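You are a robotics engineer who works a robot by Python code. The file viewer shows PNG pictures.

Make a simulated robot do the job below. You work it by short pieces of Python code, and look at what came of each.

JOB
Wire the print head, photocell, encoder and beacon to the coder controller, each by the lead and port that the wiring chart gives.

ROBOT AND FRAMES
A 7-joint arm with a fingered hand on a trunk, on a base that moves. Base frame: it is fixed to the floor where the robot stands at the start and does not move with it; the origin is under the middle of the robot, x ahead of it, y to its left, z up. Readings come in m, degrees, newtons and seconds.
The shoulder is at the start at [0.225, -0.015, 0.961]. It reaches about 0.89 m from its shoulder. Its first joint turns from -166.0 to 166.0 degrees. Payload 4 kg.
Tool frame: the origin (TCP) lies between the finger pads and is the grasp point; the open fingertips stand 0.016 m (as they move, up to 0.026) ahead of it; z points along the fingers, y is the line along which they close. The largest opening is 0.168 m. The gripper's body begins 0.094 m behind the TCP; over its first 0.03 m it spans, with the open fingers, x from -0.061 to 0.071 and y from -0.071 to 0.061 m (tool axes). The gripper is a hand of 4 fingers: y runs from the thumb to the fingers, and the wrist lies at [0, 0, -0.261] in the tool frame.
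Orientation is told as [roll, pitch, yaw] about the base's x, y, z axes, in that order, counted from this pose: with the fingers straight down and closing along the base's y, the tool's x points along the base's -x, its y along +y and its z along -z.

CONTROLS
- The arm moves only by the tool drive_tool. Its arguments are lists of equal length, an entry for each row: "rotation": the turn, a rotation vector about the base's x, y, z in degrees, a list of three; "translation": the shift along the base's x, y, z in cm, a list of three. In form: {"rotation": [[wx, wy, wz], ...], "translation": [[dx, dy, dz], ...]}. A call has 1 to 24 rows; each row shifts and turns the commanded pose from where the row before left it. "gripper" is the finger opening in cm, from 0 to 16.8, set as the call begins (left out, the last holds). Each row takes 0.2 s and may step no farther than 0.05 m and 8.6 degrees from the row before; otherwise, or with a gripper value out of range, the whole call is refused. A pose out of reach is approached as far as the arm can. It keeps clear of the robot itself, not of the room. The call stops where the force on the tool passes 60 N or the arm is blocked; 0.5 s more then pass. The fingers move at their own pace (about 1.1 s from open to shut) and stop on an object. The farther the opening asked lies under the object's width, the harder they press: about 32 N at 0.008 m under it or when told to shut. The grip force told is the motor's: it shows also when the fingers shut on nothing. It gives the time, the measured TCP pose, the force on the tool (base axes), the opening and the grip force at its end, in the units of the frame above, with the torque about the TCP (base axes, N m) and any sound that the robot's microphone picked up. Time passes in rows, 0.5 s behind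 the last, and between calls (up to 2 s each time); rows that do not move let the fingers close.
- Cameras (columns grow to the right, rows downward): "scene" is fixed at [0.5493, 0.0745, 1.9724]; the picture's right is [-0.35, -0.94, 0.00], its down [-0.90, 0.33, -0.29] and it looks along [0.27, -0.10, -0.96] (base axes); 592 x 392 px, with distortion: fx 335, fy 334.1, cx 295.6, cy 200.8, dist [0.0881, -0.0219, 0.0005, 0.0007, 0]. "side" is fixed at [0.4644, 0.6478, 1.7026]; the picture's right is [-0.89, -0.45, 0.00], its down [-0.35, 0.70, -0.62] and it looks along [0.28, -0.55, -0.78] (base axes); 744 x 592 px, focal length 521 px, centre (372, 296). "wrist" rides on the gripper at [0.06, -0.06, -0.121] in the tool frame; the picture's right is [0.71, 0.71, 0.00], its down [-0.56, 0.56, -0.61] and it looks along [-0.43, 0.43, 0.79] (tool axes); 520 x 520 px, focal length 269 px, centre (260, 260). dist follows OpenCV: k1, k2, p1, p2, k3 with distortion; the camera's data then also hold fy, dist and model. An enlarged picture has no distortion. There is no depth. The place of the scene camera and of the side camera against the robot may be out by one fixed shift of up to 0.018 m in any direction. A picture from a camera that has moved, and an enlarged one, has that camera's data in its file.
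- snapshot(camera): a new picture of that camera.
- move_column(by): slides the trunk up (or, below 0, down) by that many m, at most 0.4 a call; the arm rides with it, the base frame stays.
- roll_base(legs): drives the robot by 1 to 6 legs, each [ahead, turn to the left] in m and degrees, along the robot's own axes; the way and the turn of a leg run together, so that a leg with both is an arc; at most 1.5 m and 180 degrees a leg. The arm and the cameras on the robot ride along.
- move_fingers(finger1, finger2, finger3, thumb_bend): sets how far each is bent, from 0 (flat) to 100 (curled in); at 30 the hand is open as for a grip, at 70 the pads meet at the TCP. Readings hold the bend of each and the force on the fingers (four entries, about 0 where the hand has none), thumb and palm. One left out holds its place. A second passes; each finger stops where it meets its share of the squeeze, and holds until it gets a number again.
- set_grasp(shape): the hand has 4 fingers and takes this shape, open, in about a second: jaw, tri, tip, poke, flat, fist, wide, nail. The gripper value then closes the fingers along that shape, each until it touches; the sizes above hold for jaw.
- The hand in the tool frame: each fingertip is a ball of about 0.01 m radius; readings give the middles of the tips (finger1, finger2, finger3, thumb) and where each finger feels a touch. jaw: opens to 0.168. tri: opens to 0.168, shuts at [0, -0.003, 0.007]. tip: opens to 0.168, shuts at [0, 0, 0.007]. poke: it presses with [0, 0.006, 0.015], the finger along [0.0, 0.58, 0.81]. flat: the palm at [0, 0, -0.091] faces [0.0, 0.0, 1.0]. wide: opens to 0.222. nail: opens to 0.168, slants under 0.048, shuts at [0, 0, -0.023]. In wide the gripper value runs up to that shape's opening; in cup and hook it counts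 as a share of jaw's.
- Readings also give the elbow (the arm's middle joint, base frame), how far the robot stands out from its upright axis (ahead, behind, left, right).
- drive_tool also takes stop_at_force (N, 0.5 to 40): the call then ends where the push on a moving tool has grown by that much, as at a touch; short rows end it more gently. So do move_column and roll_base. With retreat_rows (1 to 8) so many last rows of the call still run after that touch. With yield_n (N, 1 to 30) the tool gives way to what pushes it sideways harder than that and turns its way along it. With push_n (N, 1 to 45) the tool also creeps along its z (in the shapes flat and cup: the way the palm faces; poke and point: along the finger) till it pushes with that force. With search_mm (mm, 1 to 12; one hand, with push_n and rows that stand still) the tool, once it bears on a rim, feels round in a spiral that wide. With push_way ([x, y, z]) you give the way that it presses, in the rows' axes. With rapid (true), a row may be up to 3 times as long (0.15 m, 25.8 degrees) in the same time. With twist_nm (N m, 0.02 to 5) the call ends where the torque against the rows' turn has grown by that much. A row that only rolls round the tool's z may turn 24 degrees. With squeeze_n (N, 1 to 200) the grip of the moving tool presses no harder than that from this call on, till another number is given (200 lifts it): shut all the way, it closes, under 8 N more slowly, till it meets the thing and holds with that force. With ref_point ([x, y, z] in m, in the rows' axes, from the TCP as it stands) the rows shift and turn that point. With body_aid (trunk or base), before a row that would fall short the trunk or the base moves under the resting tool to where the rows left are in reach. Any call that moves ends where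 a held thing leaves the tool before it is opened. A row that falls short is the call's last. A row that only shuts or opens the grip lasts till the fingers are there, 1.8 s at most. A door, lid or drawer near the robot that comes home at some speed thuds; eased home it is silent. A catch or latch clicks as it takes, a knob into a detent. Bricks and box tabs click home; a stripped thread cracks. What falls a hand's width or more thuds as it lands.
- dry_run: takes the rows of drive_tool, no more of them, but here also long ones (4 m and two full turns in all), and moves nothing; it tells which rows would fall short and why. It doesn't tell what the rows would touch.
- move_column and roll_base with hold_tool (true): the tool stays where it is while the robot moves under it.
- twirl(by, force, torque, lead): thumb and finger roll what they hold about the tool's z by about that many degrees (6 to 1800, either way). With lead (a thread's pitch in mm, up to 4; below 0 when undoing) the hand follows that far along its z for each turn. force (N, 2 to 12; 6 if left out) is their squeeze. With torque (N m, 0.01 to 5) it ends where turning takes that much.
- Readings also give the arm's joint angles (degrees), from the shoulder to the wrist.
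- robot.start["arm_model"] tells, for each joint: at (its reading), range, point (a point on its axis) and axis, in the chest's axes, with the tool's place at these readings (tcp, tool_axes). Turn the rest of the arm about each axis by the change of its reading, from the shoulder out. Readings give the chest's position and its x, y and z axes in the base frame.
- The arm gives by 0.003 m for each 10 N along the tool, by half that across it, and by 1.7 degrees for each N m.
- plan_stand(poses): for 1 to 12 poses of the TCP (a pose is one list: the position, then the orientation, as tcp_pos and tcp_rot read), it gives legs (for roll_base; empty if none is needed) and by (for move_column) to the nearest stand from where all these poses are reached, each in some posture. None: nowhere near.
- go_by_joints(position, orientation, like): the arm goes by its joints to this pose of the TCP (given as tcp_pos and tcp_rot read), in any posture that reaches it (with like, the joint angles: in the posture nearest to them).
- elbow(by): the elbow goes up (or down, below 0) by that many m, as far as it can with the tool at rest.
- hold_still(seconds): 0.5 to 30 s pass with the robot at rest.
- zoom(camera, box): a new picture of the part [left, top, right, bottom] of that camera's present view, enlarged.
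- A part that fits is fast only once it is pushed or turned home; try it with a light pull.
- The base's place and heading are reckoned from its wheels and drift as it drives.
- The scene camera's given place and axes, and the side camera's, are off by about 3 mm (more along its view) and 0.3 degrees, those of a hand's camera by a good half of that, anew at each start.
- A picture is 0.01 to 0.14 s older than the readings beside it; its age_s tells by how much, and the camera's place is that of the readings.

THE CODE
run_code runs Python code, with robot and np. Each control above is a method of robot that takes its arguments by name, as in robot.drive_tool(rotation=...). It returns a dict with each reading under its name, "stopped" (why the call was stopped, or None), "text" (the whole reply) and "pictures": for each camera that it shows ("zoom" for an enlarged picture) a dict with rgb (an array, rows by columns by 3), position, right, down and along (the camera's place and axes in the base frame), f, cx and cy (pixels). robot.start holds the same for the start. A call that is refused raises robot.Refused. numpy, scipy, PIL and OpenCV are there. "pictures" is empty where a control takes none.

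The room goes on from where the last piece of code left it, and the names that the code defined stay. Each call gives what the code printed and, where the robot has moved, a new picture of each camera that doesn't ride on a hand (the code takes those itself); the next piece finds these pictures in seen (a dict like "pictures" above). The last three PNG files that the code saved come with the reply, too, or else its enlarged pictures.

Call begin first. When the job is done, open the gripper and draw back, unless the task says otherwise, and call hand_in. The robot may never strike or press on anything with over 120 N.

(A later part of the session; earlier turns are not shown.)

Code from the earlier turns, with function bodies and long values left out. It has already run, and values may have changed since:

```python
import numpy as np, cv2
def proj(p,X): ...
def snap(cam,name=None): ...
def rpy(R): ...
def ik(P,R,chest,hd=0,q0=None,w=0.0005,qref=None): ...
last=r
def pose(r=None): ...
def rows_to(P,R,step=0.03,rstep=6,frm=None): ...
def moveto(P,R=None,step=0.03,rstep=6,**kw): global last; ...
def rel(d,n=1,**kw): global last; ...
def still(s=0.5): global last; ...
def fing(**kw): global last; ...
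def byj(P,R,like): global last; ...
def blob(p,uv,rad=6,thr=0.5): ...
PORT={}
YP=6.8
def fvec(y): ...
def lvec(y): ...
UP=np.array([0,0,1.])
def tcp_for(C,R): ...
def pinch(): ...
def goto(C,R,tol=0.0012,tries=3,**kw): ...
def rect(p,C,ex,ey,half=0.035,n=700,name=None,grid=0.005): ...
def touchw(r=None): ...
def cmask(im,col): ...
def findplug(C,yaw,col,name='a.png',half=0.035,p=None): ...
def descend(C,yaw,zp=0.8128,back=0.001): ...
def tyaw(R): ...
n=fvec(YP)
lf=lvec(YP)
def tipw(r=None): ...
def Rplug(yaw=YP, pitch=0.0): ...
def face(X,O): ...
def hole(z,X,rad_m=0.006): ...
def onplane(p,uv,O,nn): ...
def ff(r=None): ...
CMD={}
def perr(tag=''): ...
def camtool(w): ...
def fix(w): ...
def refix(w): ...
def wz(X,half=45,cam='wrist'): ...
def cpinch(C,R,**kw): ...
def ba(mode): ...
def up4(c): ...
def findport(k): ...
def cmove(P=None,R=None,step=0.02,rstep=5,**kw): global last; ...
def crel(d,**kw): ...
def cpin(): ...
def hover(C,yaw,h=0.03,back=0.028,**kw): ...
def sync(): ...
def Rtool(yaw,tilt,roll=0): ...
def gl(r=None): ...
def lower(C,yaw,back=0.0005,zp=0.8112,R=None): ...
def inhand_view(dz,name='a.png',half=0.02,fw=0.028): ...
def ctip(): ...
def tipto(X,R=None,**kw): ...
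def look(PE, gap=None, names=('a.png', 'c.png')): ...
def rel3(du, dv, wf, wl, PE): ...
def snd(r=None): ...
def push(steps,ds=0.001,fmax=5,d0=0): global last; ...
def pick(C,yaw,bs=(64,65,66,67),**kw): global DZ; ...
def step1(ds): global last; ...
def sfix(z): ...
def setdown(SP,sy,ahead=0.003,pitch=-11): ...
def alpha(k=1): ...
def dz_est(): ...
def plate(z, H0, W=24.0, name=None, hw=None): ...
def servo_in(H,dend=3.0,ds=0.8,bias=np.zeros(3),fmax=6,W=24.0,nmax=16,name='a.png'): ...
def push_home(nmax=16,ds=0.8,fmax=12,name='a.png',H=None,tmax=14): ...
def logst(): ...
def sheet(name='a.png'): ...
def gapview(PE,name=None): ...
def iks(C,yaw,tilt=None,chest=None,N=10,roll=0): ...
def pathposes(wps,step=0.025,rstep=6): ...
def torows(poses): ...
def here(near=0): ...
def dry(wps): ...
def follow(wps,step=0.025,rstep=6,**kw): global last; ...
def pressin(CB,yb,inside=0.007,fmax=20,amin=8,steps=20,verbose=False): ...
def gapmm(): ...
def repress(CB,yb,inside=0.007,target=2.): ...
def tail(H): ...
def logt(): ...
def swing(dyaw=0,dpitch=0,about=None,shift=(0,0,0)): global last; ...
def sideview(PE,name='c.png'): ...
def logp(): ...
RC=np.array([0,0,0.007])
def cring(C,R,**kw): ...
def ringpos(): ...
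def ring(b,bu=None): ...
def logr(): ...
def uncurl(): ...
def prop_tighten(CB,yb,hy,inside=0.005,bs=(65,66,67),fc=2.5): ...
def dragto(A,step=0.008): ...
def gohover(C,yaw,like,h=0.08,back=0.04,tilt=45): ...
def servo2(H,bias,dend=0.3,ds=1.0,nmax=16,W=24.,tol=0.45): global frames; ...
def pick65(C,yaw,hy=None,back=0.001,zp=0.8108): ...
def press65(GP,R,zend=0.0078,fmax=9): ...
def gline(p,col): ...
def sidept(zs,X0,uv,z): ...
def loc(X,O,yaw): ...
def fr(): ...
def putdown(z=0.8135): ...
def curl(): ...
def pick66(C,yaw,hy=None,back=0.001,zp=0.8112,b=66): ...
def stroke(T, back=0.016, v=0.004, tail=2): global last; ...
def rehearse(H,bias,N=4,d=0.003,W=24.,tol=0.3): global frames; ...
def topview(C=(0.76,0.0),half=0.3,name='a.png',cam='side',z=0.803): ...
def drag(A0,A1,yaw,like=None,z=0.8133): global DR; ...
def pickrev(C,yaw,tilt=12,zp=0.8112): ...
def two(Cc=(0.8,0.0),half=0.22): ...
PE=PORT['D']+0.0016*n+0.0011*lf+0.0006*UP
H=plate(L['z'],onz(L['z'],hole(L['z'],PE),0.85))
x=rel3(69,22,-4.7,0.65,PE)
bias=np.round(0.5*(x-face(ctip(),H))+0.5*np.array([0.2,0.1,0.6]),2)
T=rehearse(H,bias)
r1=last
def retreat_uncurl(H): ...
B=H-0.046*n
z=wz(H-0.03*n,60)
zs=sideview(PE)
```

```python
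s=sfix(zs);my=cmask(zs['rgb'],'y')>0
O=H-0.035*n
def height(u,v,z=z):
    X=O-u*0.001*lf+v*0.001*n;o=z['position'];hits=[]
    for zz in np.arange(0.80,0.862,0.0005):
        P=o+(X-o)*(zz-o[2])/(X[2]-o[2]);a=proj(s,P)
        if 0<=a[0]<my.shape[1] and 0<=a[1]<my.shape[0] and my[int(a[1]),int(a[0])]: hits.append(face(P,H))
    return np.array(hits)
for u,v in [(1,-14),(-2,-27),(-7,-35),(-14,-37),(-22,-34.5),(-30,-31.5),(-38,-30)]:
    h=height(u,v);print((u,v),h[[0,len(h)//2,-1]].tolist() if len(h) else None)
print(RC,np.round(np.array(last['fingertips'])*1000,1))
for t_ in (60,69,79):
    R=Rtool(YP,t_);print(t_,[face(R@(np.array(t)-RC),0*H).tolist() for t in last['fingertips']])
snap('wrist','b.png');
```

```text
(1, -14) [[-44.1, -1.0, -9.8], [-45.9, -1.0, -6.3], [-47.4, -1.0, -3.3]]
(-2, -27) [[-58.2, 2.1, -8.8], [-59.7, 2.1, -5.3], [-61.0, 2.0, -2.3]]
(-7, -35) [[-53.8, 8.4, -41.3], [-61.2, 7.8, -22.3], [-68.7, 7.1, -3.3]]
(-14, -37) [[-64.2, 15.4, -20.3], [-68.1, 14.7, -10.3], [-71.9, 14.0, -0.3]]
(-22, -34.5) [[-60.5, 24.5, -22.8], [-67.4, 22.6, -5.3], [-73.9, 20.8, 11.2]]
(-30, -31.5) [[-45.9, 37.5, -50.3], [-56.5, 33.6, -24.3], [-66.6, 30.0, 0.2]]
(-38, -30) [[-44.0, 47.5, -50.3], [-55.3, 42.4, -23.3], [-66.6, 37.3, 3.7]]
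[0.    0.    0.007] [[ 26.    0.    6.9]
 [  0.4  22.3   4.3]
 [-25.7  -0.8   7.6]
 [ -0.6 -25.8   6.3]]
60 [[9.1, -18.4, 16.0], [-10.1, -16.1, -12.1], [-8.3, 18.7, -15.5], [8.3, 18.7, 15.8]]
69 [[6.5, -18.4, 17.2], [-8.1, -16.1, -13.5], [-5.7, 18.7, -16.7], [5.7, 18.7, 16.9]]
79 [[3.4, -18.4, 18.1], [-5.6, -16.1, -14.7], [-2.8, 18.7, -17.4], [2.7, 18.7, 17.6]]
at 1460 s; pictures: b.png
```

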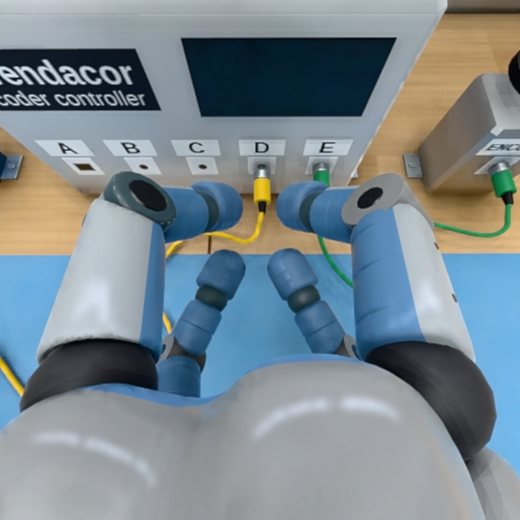

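```python
def rp(dn,dl,z): 
    X=H+dn*0.001*n+dl*0.001*lf;X[2]=z;return X
cring(rp(-102,-1,0.885),Rtool(YP,66),step=0.01);cring(rp(-100,-1,0.845),Rtool(YP,69),step=0.006);print(ff(),last['joint angles'])
frames=[]
def wv():
    z=wz(H-0.04*n,75);frames.append(cv2.resize(z['rgb'],(260,260)));zs=wz(PE,49,'side');a=proj(sfix(zs),PE);x0,y0=int(a[0])-40,int(a[1])-80
    frames.append(cv2.resize(zs['rgb'][y0:y0+260,x0:x0+260],(260,260)));print(face(ringpos(),H),ff(),last['finger forces'])
wv()
for d in (-85,-75):
    cring(rp(d,-1,0.8445),Rtool(YP,69),step=0.004);wv()
sheet();snap('wrist','b.png');zs=sideview(PE)
```

```text
[-1.1 -0.5 -0.4] [-50.6, 104.7, 51.9, 118.6, -62.2, -22.9, 65.8]
[-100.    -1.    -5.3] [-1.1 -0.5 -0.4] [0.0, 0.0, 0.0, 0.0, 0.0, 0.0]
[-85.   -1.   -5.8] [-0.7  0.2  0.4] [0.0, 0.0, 0.0, 0.0, 0.0, 0.1]
[-75.   -1.   -5.8] [0.  0.  0.3] [0.0, 0.0, 0.0, 0.0, 0.0, 0.1]
at 1465 s; pictures: scene, side, a.png, b.png, c.png
```

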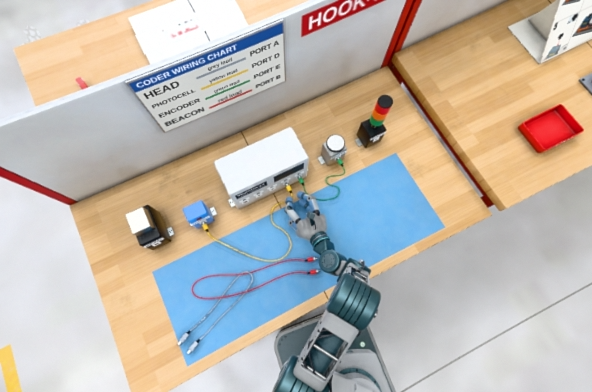

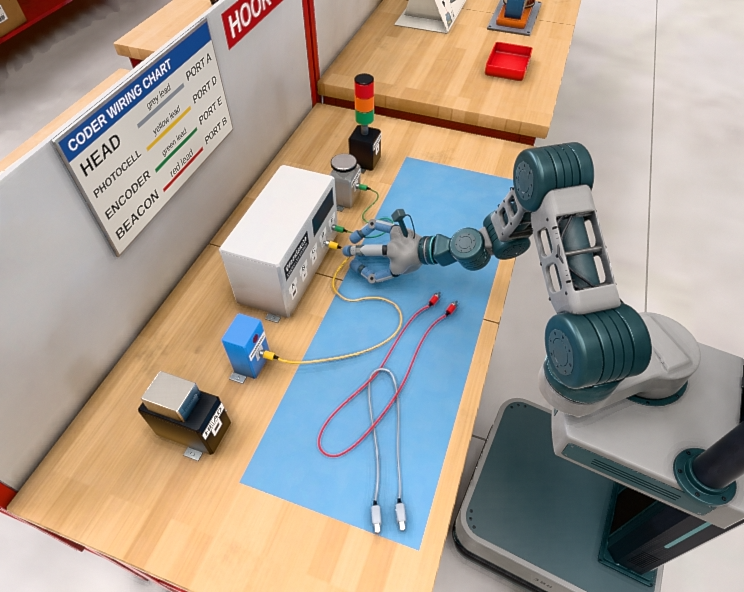

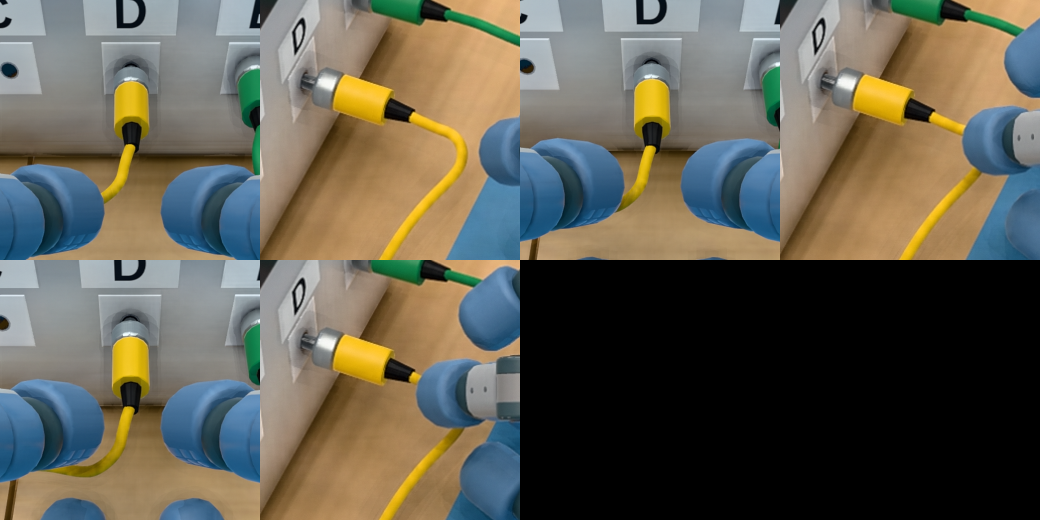

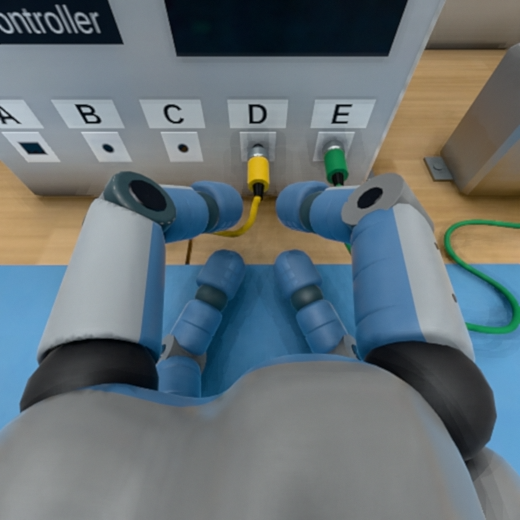

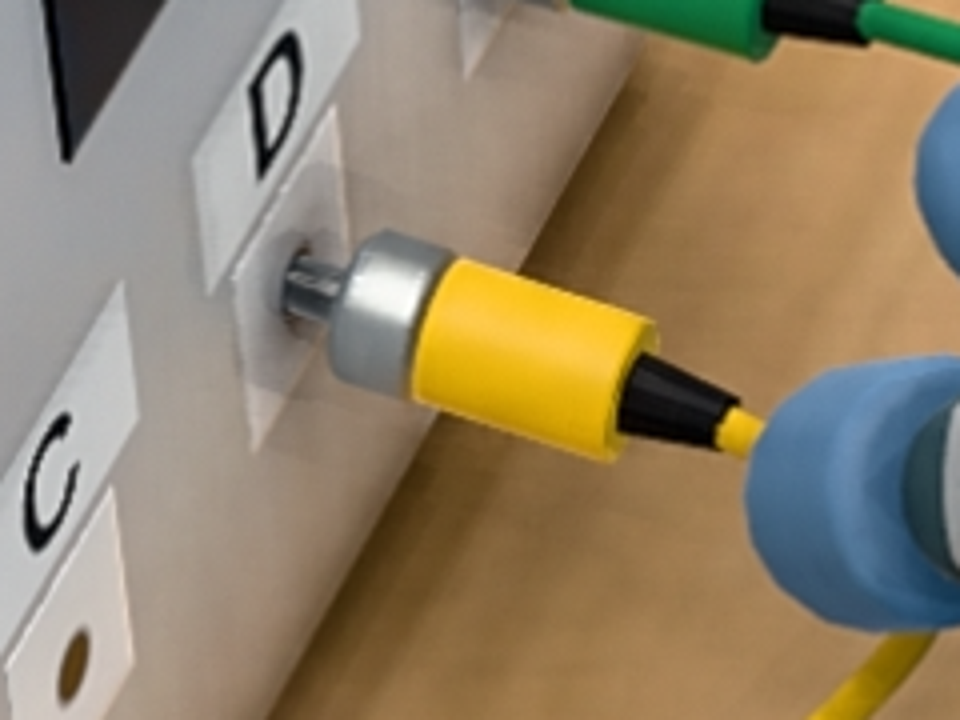

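```python
frames=[]
for d in (-69,-63,-57):
    cring(rp(d,0,0.8437),Rtool(YP,69),step=0.003);wv()
sheet();snap('wrist','b.png');zs=sideview(PE)
```

```text
[-69.   -0.   -6.6] [-0.4 -0.1  0.7] [0.1, 0.1, 0.0, 0.0, 0.0, 0.1]
[-63.   -0.   -6.6] [-0.9  0.6  0.4] [0.0, 0.0, 0.0, 0.0, 0.0, 0.0]
[-57.   -0.   -6.6] [ 0.  -1.4  0.4] [0.0, 0.0, 0.0, 0.0, 0.0, 0.1]
at 1468 s; pictures: scene, side, a.png, b.png, c.png
```

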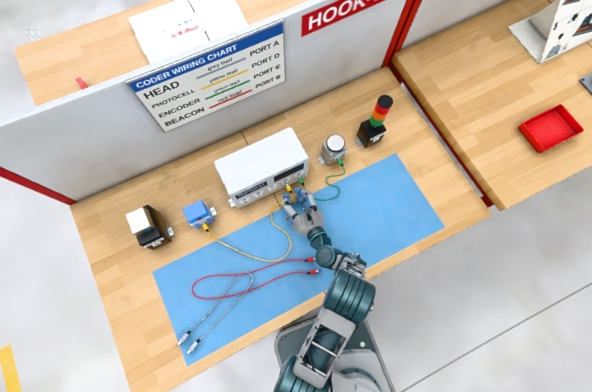

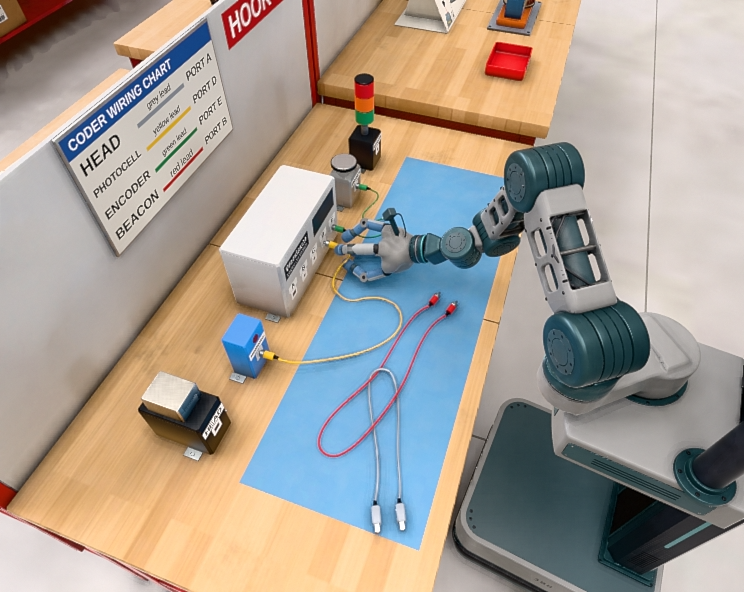

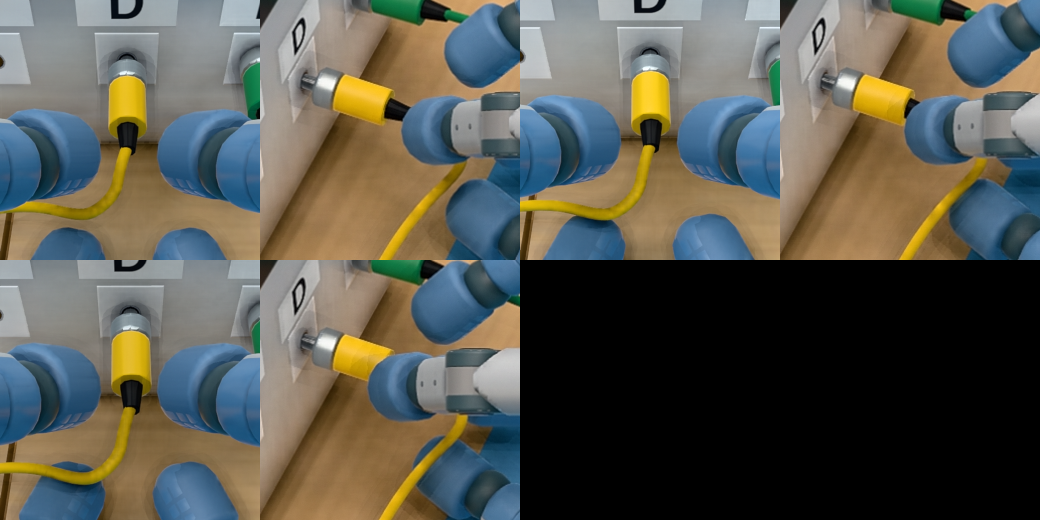

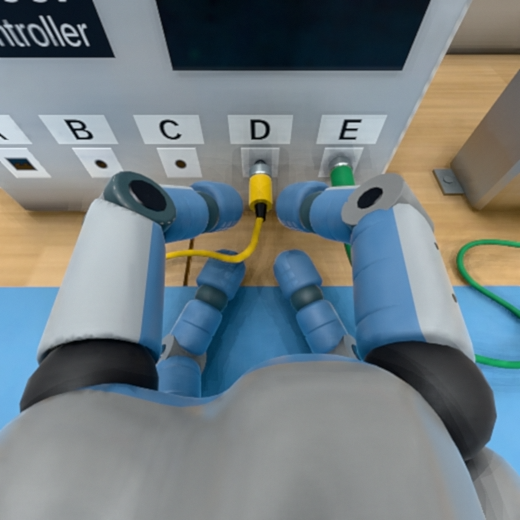

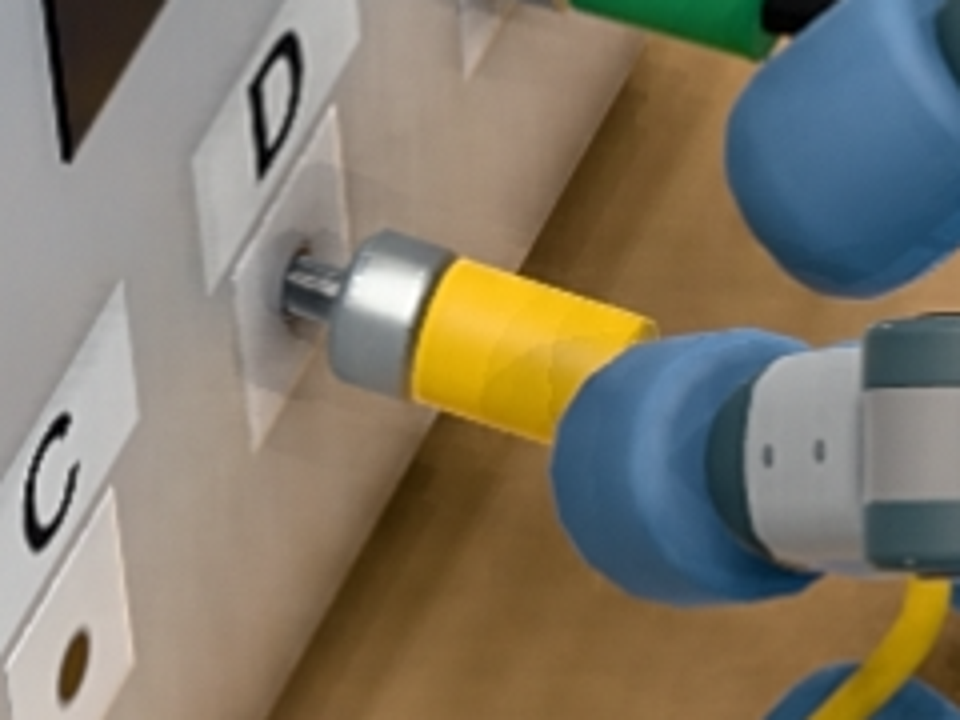

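```python
frames=[]
cring(rp(-46,-0.7,0.8445),Rtool(YP,69),step=0.003);wv()
ring(66);wv()
ring(67,66)
cring(rp(-45.5,-0.5,0.8493),Rtool(YP,78),step=0.002,rstep=2);print(last['joint angles']);wv()
sheet()
z=wz(H-0.03*n,60);rect(z,H-0.035*n,-lf,n,half=0.04,name='b.png');zs=sideview(PE)
```

```text
[-46.   -0.7  -5.8] [-1.1 -0.7  0.3] [0.1, 0.0, 0.0, 0.1, 0.0, 0.1]
[66.0, 66.0, 66.0, 66.0] [0.0, 0.1, 0.0, 0.1, 0.1, 0.1] [ 0.1  0.2 -0.2]
[-46.   -0.7  -5.8] [ 0.1  0.2 -0.2] [0.0, 0.1, 0.0, 0.1, 0.1, 0.1]
[66.0, 67.0, 67.0, 66.0] [0.0, 0.1, 0.0, 0.0, 0.1, 0.0] [-0.  -0.1 -0.3]
[-48.8, 97.2, 62.7, 106.9, -69.1, -30.9, 64.7]
[-45.5  -0.5  -1. ] [ 0.1 -0.3  0.1] [0.0, 0.0, 0.0, 0.0, 0.0, 0.1]
at 1473 s; pictures: scene, side, a.png, b.png, c.png
```

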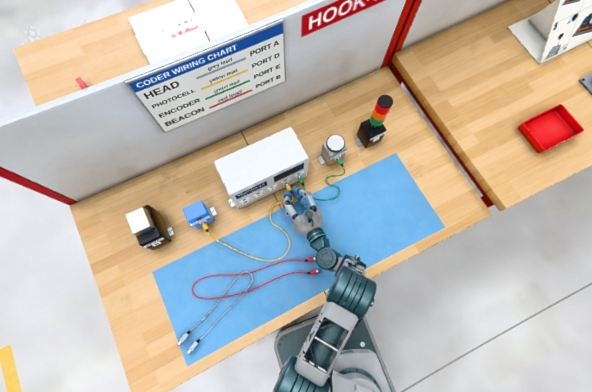

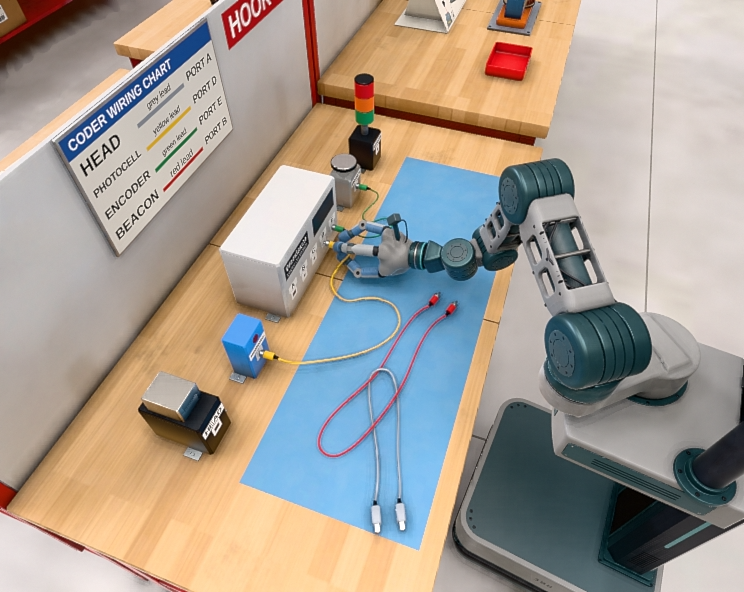

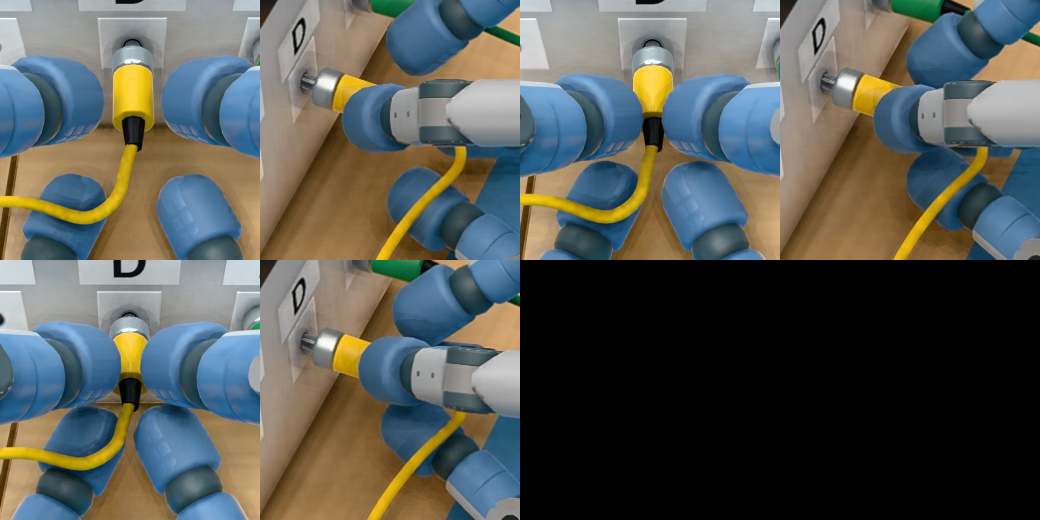

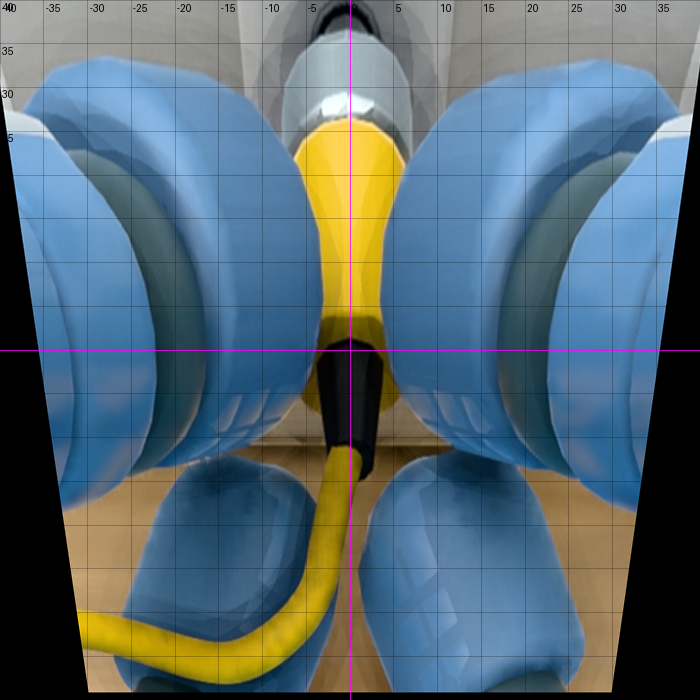

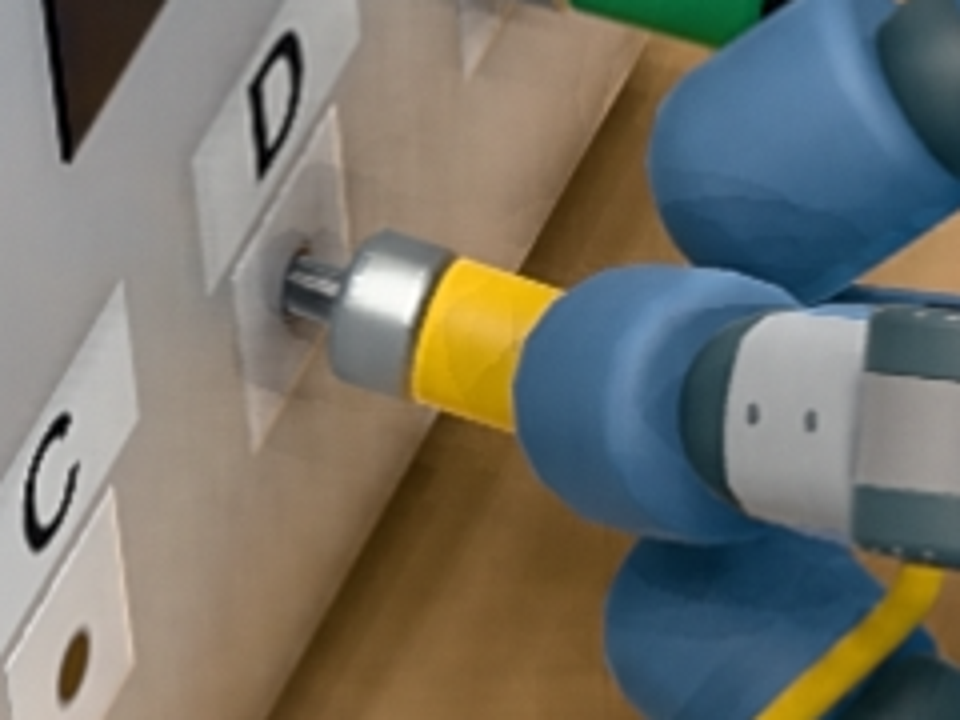

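```python
frames=[]
ring(68);logr()
step1(0.002*n+0.0007*UP+0.0003*lf);logr()
ring(70)
heard=False
for i in range(17):
    step1(0.001*n);F=logr();heard=heard or any('snap' in s for s in snd())
    if abs(F[0])>17: break
print(heard);sheet()
z=wz(H-0.03*n,60);rect(z,H-0.025*n,-lf,n,half=0.04,name='b.png')
```

```text
[68.0, 68.0, 68.0, 68.0] [0.1, 0.2, 0.1, 0.0, 0.1, 0.0] [-0.2  0.  -0. ]
ring [-45.5  -0.5  -1. ] F [-0.2  0.  -0. ] fing [0.1, 0.2, 0.1] 0.1 [68.0, 68.0, 68.0, 68.0] []
ring [-43.5  -0.2  -0.3] F [-0.1  0.2 -0.4] fing [0.1, 0.2, 0.1] 0.0 [68.0, 68.0, 68.0, 68.0] []
[69.0, 69.0, 69.0, 71.0] [4.8, 5.4, 4.1, 0.0, 3.1, 0.0] [-1.  -0.  -0.2]
ring [-42.5  -0.2  -0.3] F [-3.5 -0.2  0. ] fing [4.7, 5.8, 4.5] 3.8 [70.0, 69.0, 69.0, 71.0] []
ring [-41.5  -0.2  -0.3] F [-6.8 -0.3  0.1] fing [6.0, 3.9, 3.7] 4.1 [69.0, 69.0, 69.0, 70.0] []
ring [-40.5  -0.2  -0.3] F [-7.6 -0.2  0.8] fing [4.9, 2.0, 2.3] 3.5 [69.0, 69.0, 69.0, 70.0] []
ring [-39.5  -0.2  -0.3] F [-8.5  0.3  1.3] fing [5.9, 4.6, 3.4] 8.0 [69.0, 69.0, 69.0, 70.0] []
ring [-38.5  -0.2  -0.3] F [-9.5  0.5  1.7] fing [6.2, 4.6, 3.4] 8.4 [69.0, 69.0, 69.0, 70.0] []
ring [-37.5  -0.2  -0.3] F [-10.9   0.4   2.1] fing [6.4, 4.8, 3.5] 9.0 [69.0, 69.0, 69.0, 70.0] []
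ring [-36.5  -0.2  -0.3] F [-7.4 -0.2  0.8] fing [8.6, 4.9, 3.2] 5.0 [70.0, 69.0, 69.0, 69.0] []
ring [-35.5  -0.2  -0.3] F [-9.2 -0.1  1.6] fing [3.6, 4.4, 2.8] 9.7 [69.0, 69.0, 69.0, 70.0] ['heard: snap']
ring [-34.5  -0.2  -0.3] F [-10.5   1.    2.2] fing [3.6, 4.9, 3.3] 9.9 [69.0, 69.0, 69.0, 70.0] []
ring [-33.5  -0.2  -0.3] F [-13.4   1.5   2.5] fing [3.8, 4.8, 3.4] 11.5 [69.0, 69.0, 69.0, 70.0] []
ring [-32.5  -0.2  -0.3] F [-13.5   2.1   2.3] fing [3.8, 4.9, 3.5] 11.4 [69.0, 69.0, 69.0, 70.0] []
ring [-31.5  -0.2  -0.3] F [-13.1   1.7   3.6] fing [8.3, 3.5, 4.1] 7.7 [70.0, 69.0, 69.0, 69.0] []
ring [-30.5  -0.2  -0.3] F [-15.3   1.6   3.4] fing [7.9, 2.6, 3.6] 12.1 [70.0, 69.0, 69.0, 70.0] []
ring [-29.5  -0.2  -0.3] F [-14.6   0.9   2.4] fing [5.2, 6.4, 4.2] 10.7 [70.0, 69.0, 69.0, 69.0] []
ring [-28.5  -0.2  -0.3] F [-21.1   2.    4. ] fing [7.9, 3.6, 1.7] 6.7 [70.0, 69.0, 69.0, 69.0] []
True
at 1492 s; pictures: scene, side, a.png, b.png
```

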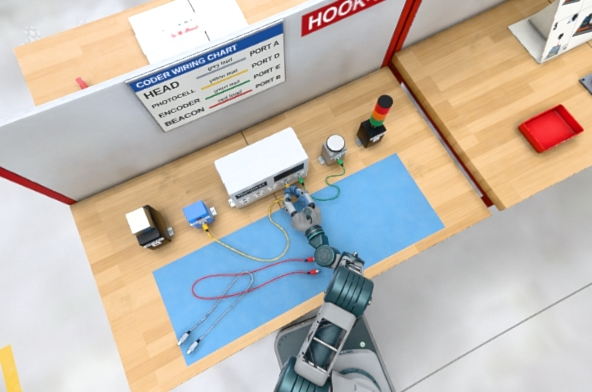

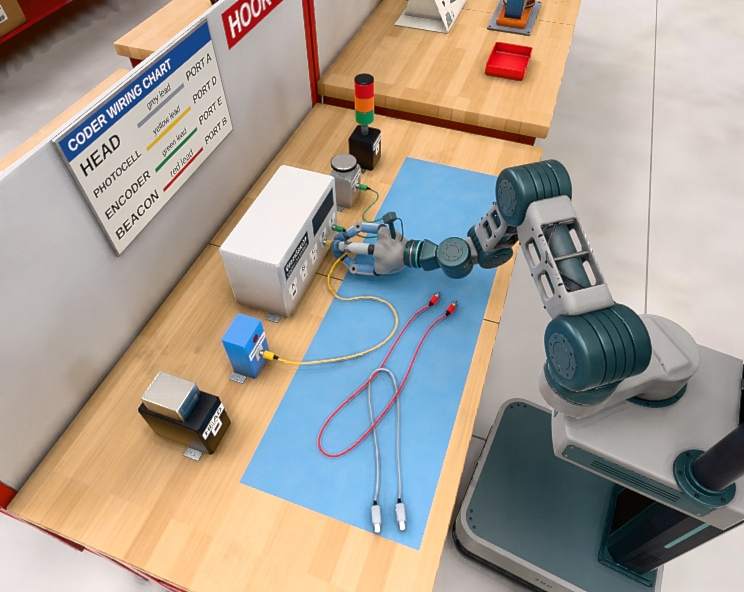

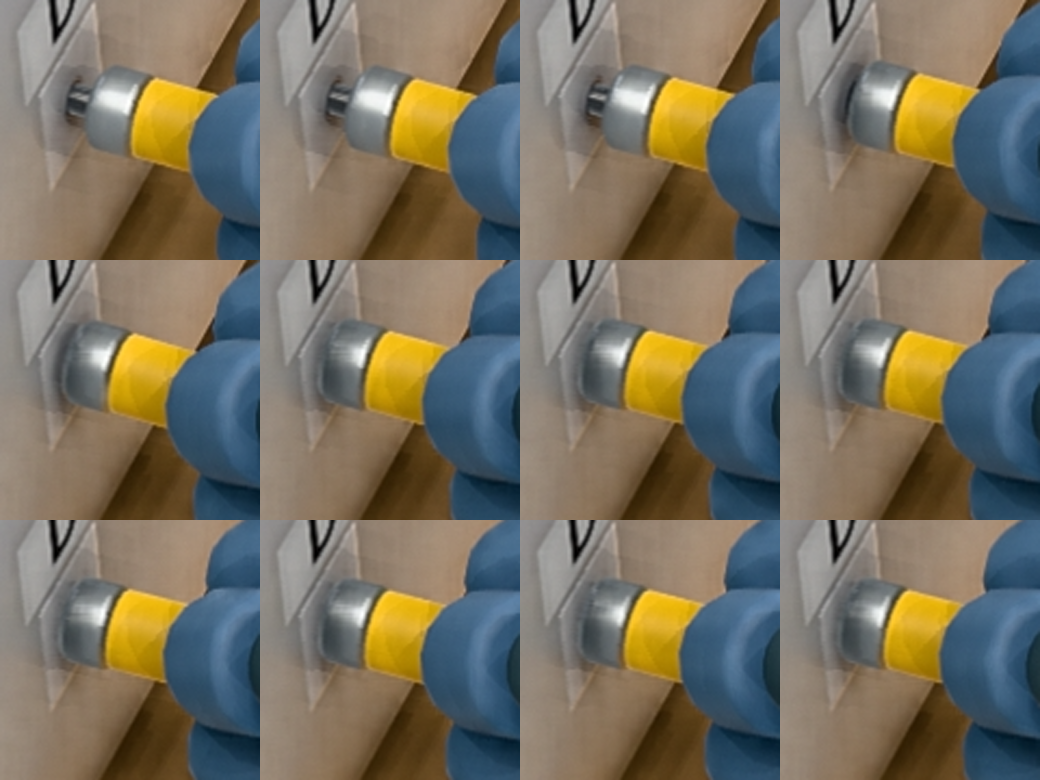

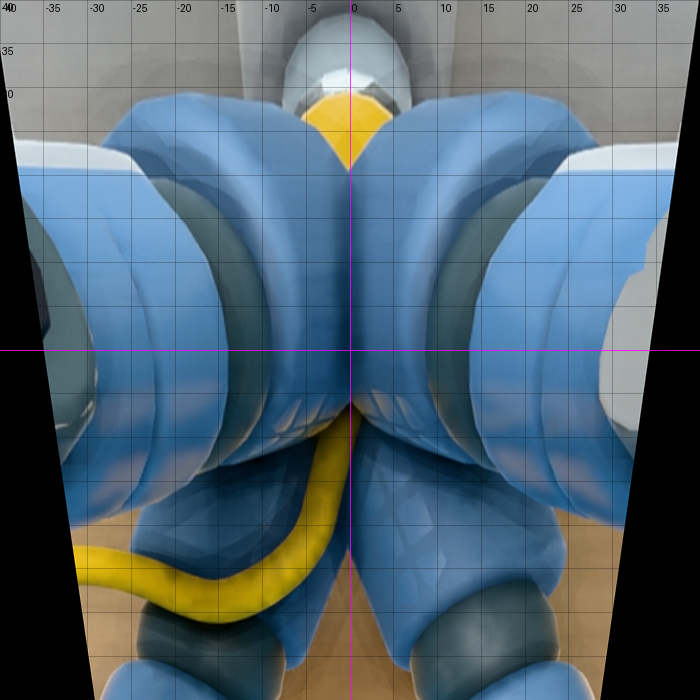

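```python
frames=[]
step1(-0.005*n);logr()
for i in range(6):
    step1(-0.0012*n);F=logr()
    if F[0]>2.2: break
for i in range(6):
    step1(0.0015*n);F=logr()
    if F[0]<-10: break
step1(-0.004*n)
ring(66)
cring(rp(-47,-0.3,0.8455),Rtool(YP,69),step=0.003,rstep=3)
ring(62)
cring(rp(-55,0,0.844),Rtool(YP,69),step=0.004);cring(rp(-100,0,0.8445),Rtool(YP,69),step=0.006);print(ff())
cring(rp(-102,0,0.885),Rtool(YP,62),step=0.01)
sheet();z=wz(H-0.03*n,60);rect(z,H-0.025*n,-lf,n,half=0.04,name='b.png');zs=sideview(PE)
```

```text
ring [-33.5  -0.2  -0.3] F [-9.6  1.2  2.4] fing [7.5, 5.0, 5.3] 2.3 [70.0, 69.0, 69.0, 69.0] []
ring [-34.7  -0.2  -0.3] F [-6.8  0.6  2.2] fing [3.5, 2.8, 4.5] 0.3 [69.0, 69.0, 69.0, 67.0] []
ring [-35.9  -0.2  -0.3] F [-7.3  1.6  2.3] fing [2.4, 4.6, 2.5] 4.8 [69.0, 68.0, 70.0, 70.0] []
ring [-37.1  -0.2  -0.3] F [-3.7  1.3  1.4] fing [2.9, 5.4, 0.6] 5.0 [69.0, 69.0, 69.0, 70.0] []
ring [-38.3  -0.2  -0.3] F [-1.3  1.2  1.3] fing [3.4, 3.2, 0.2] 0.5 [69.0, 69.0, 69.0, 69.0] []
ring [-39.5  -0.2  -0.3] F [-3.8  0.3  0.9] fing [0.0, 0.1, 2.0] 2.2 [68.0, 68.0, 68.0, 70.0] []
ring [-40.7  -0.2  -0.3] F [-3.4  0.1  0.5] fing [0.0, 0.1, 2.1] 2.6 [68.0, 68.0, 68.0, 70.0] []
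ring [-39.2  -0.2  -0.3] F [-5.2 -0.3  0.3] fing [0.0, 0.0, 2.3] 2.6 [68.0, 68.0, 68.0, 70.0] []
ring [-37.7  -0.2  -0.3] F [-5.3 -0.   0.3] fing [1.3, 3.3, 1.3] 3.0 [69.0, 69.0, 69.0, 70.0] []
ring [-36.2  -0.2  -0.3] F [-6.9 -0.2  0.3] fing [3.7, 3.7, 1.4] 3.1 [69.0, 69.0, 69.0, 69.0] []
ring [-34.7  -0.2  -0.3] F [-8.1  0.9  0.8] fing [5.9, 2.1, 2.1] 1.6 [69.0, 69.0, 69.0, 69.0] []
ring [-33.2  -0.2  -0.3] F [-10.3   0.    1.1] fing [3.7, 5.2, 3.8] 6.8 [70.0, 69.0, 69.0, 70.0] []
[66.0, 66.0, 66.0, 66.0] [0.0, 0.0, 0.0, 0.1, 0.1, 0.0] [-0.9 -0.2 -0.2]
[62.0, 62.0, 62.0, 62.0] [0.0, 0.2, 0.0, 0.1, 0.0, 0.0] [ 0.3  0.2 -0. ]
[-0.6 -0.5  0.6]
at 1515 s; pictures: scene, side, a.png, b.png, c.png
```

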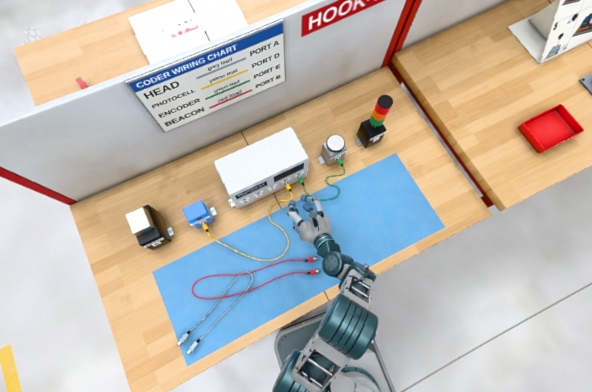

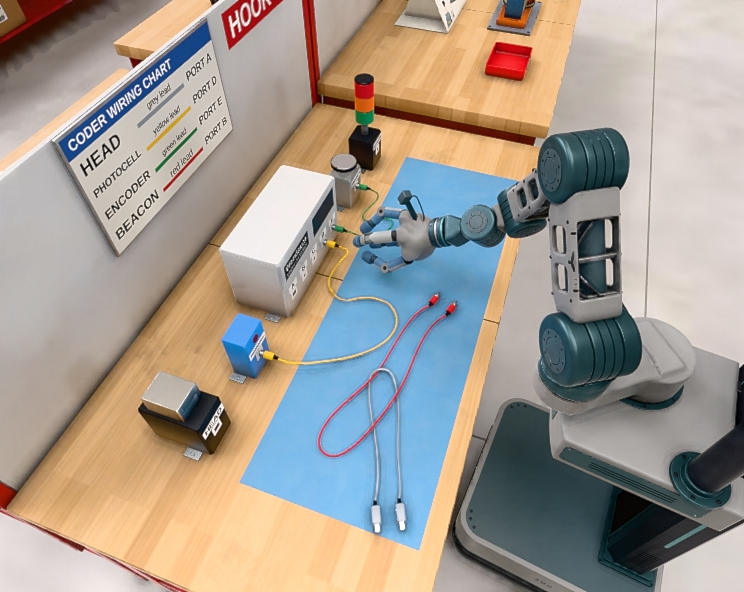

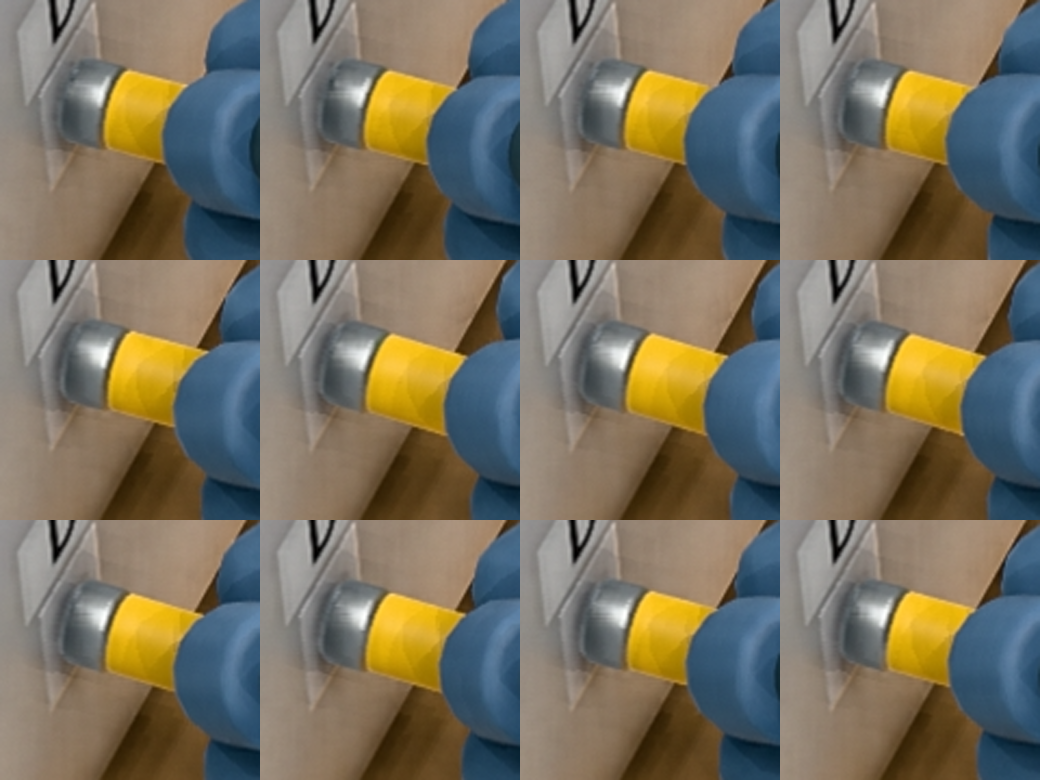

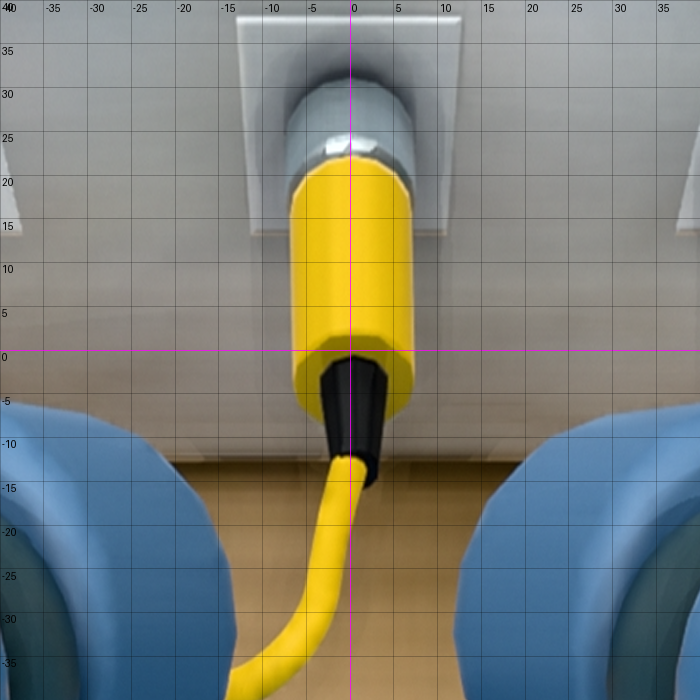

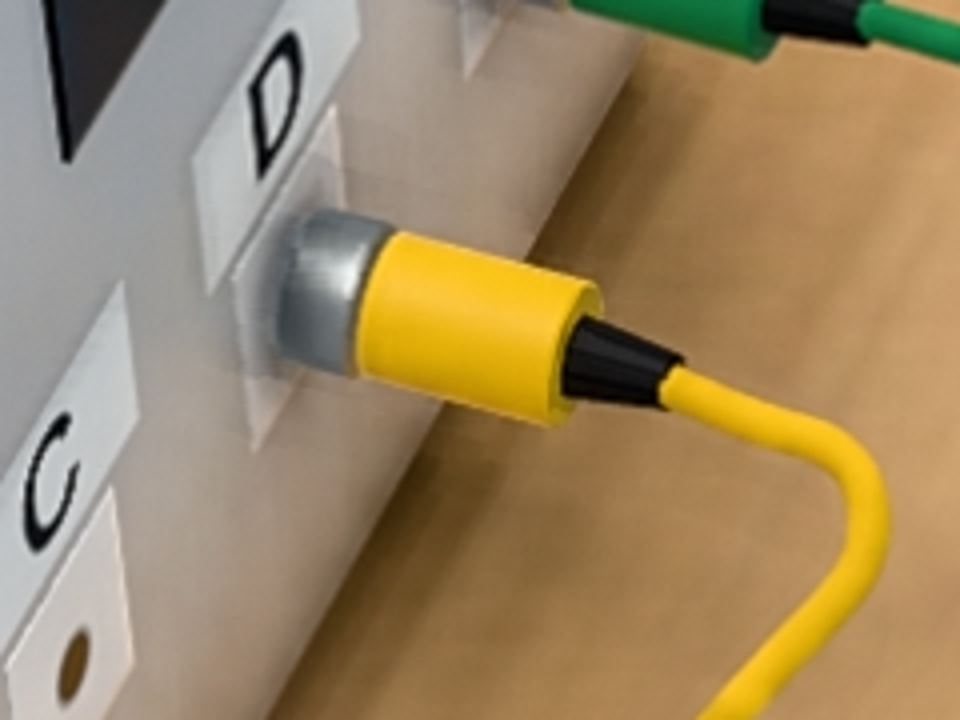

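```python
HOLE={'D':H.copy(),'pho':np.array([0.8931,0.2704,0.8507])}
H=HOLE['pho'];PE=PORT['pho']
crel([-0.02,0,0.04])
R=Rtool(YP,55);Pn=rp(-85,0,0.92)-R@RC
byj(Pn,R,[-69,47,29,130,19,-30,150]);CMD['P'],CMD['R']=Pn,R;print(last['joint angles'])
cring(rp(-70,0,0.885),Rtool(YP,64),step=0.008)
z=wz(H-0.04*n,75);rect(z,H-0.04*n,-lf,n,half=0.045,name='a.png');zs=sideview(PE);snap('wrist','b.png');
```

```text
[-74.9, 58.8, 16.1, 126.8, 7.9, -17.3, 142.6]
at 1519 s; pictures: scene, side, a.png, c.png, b.png
```

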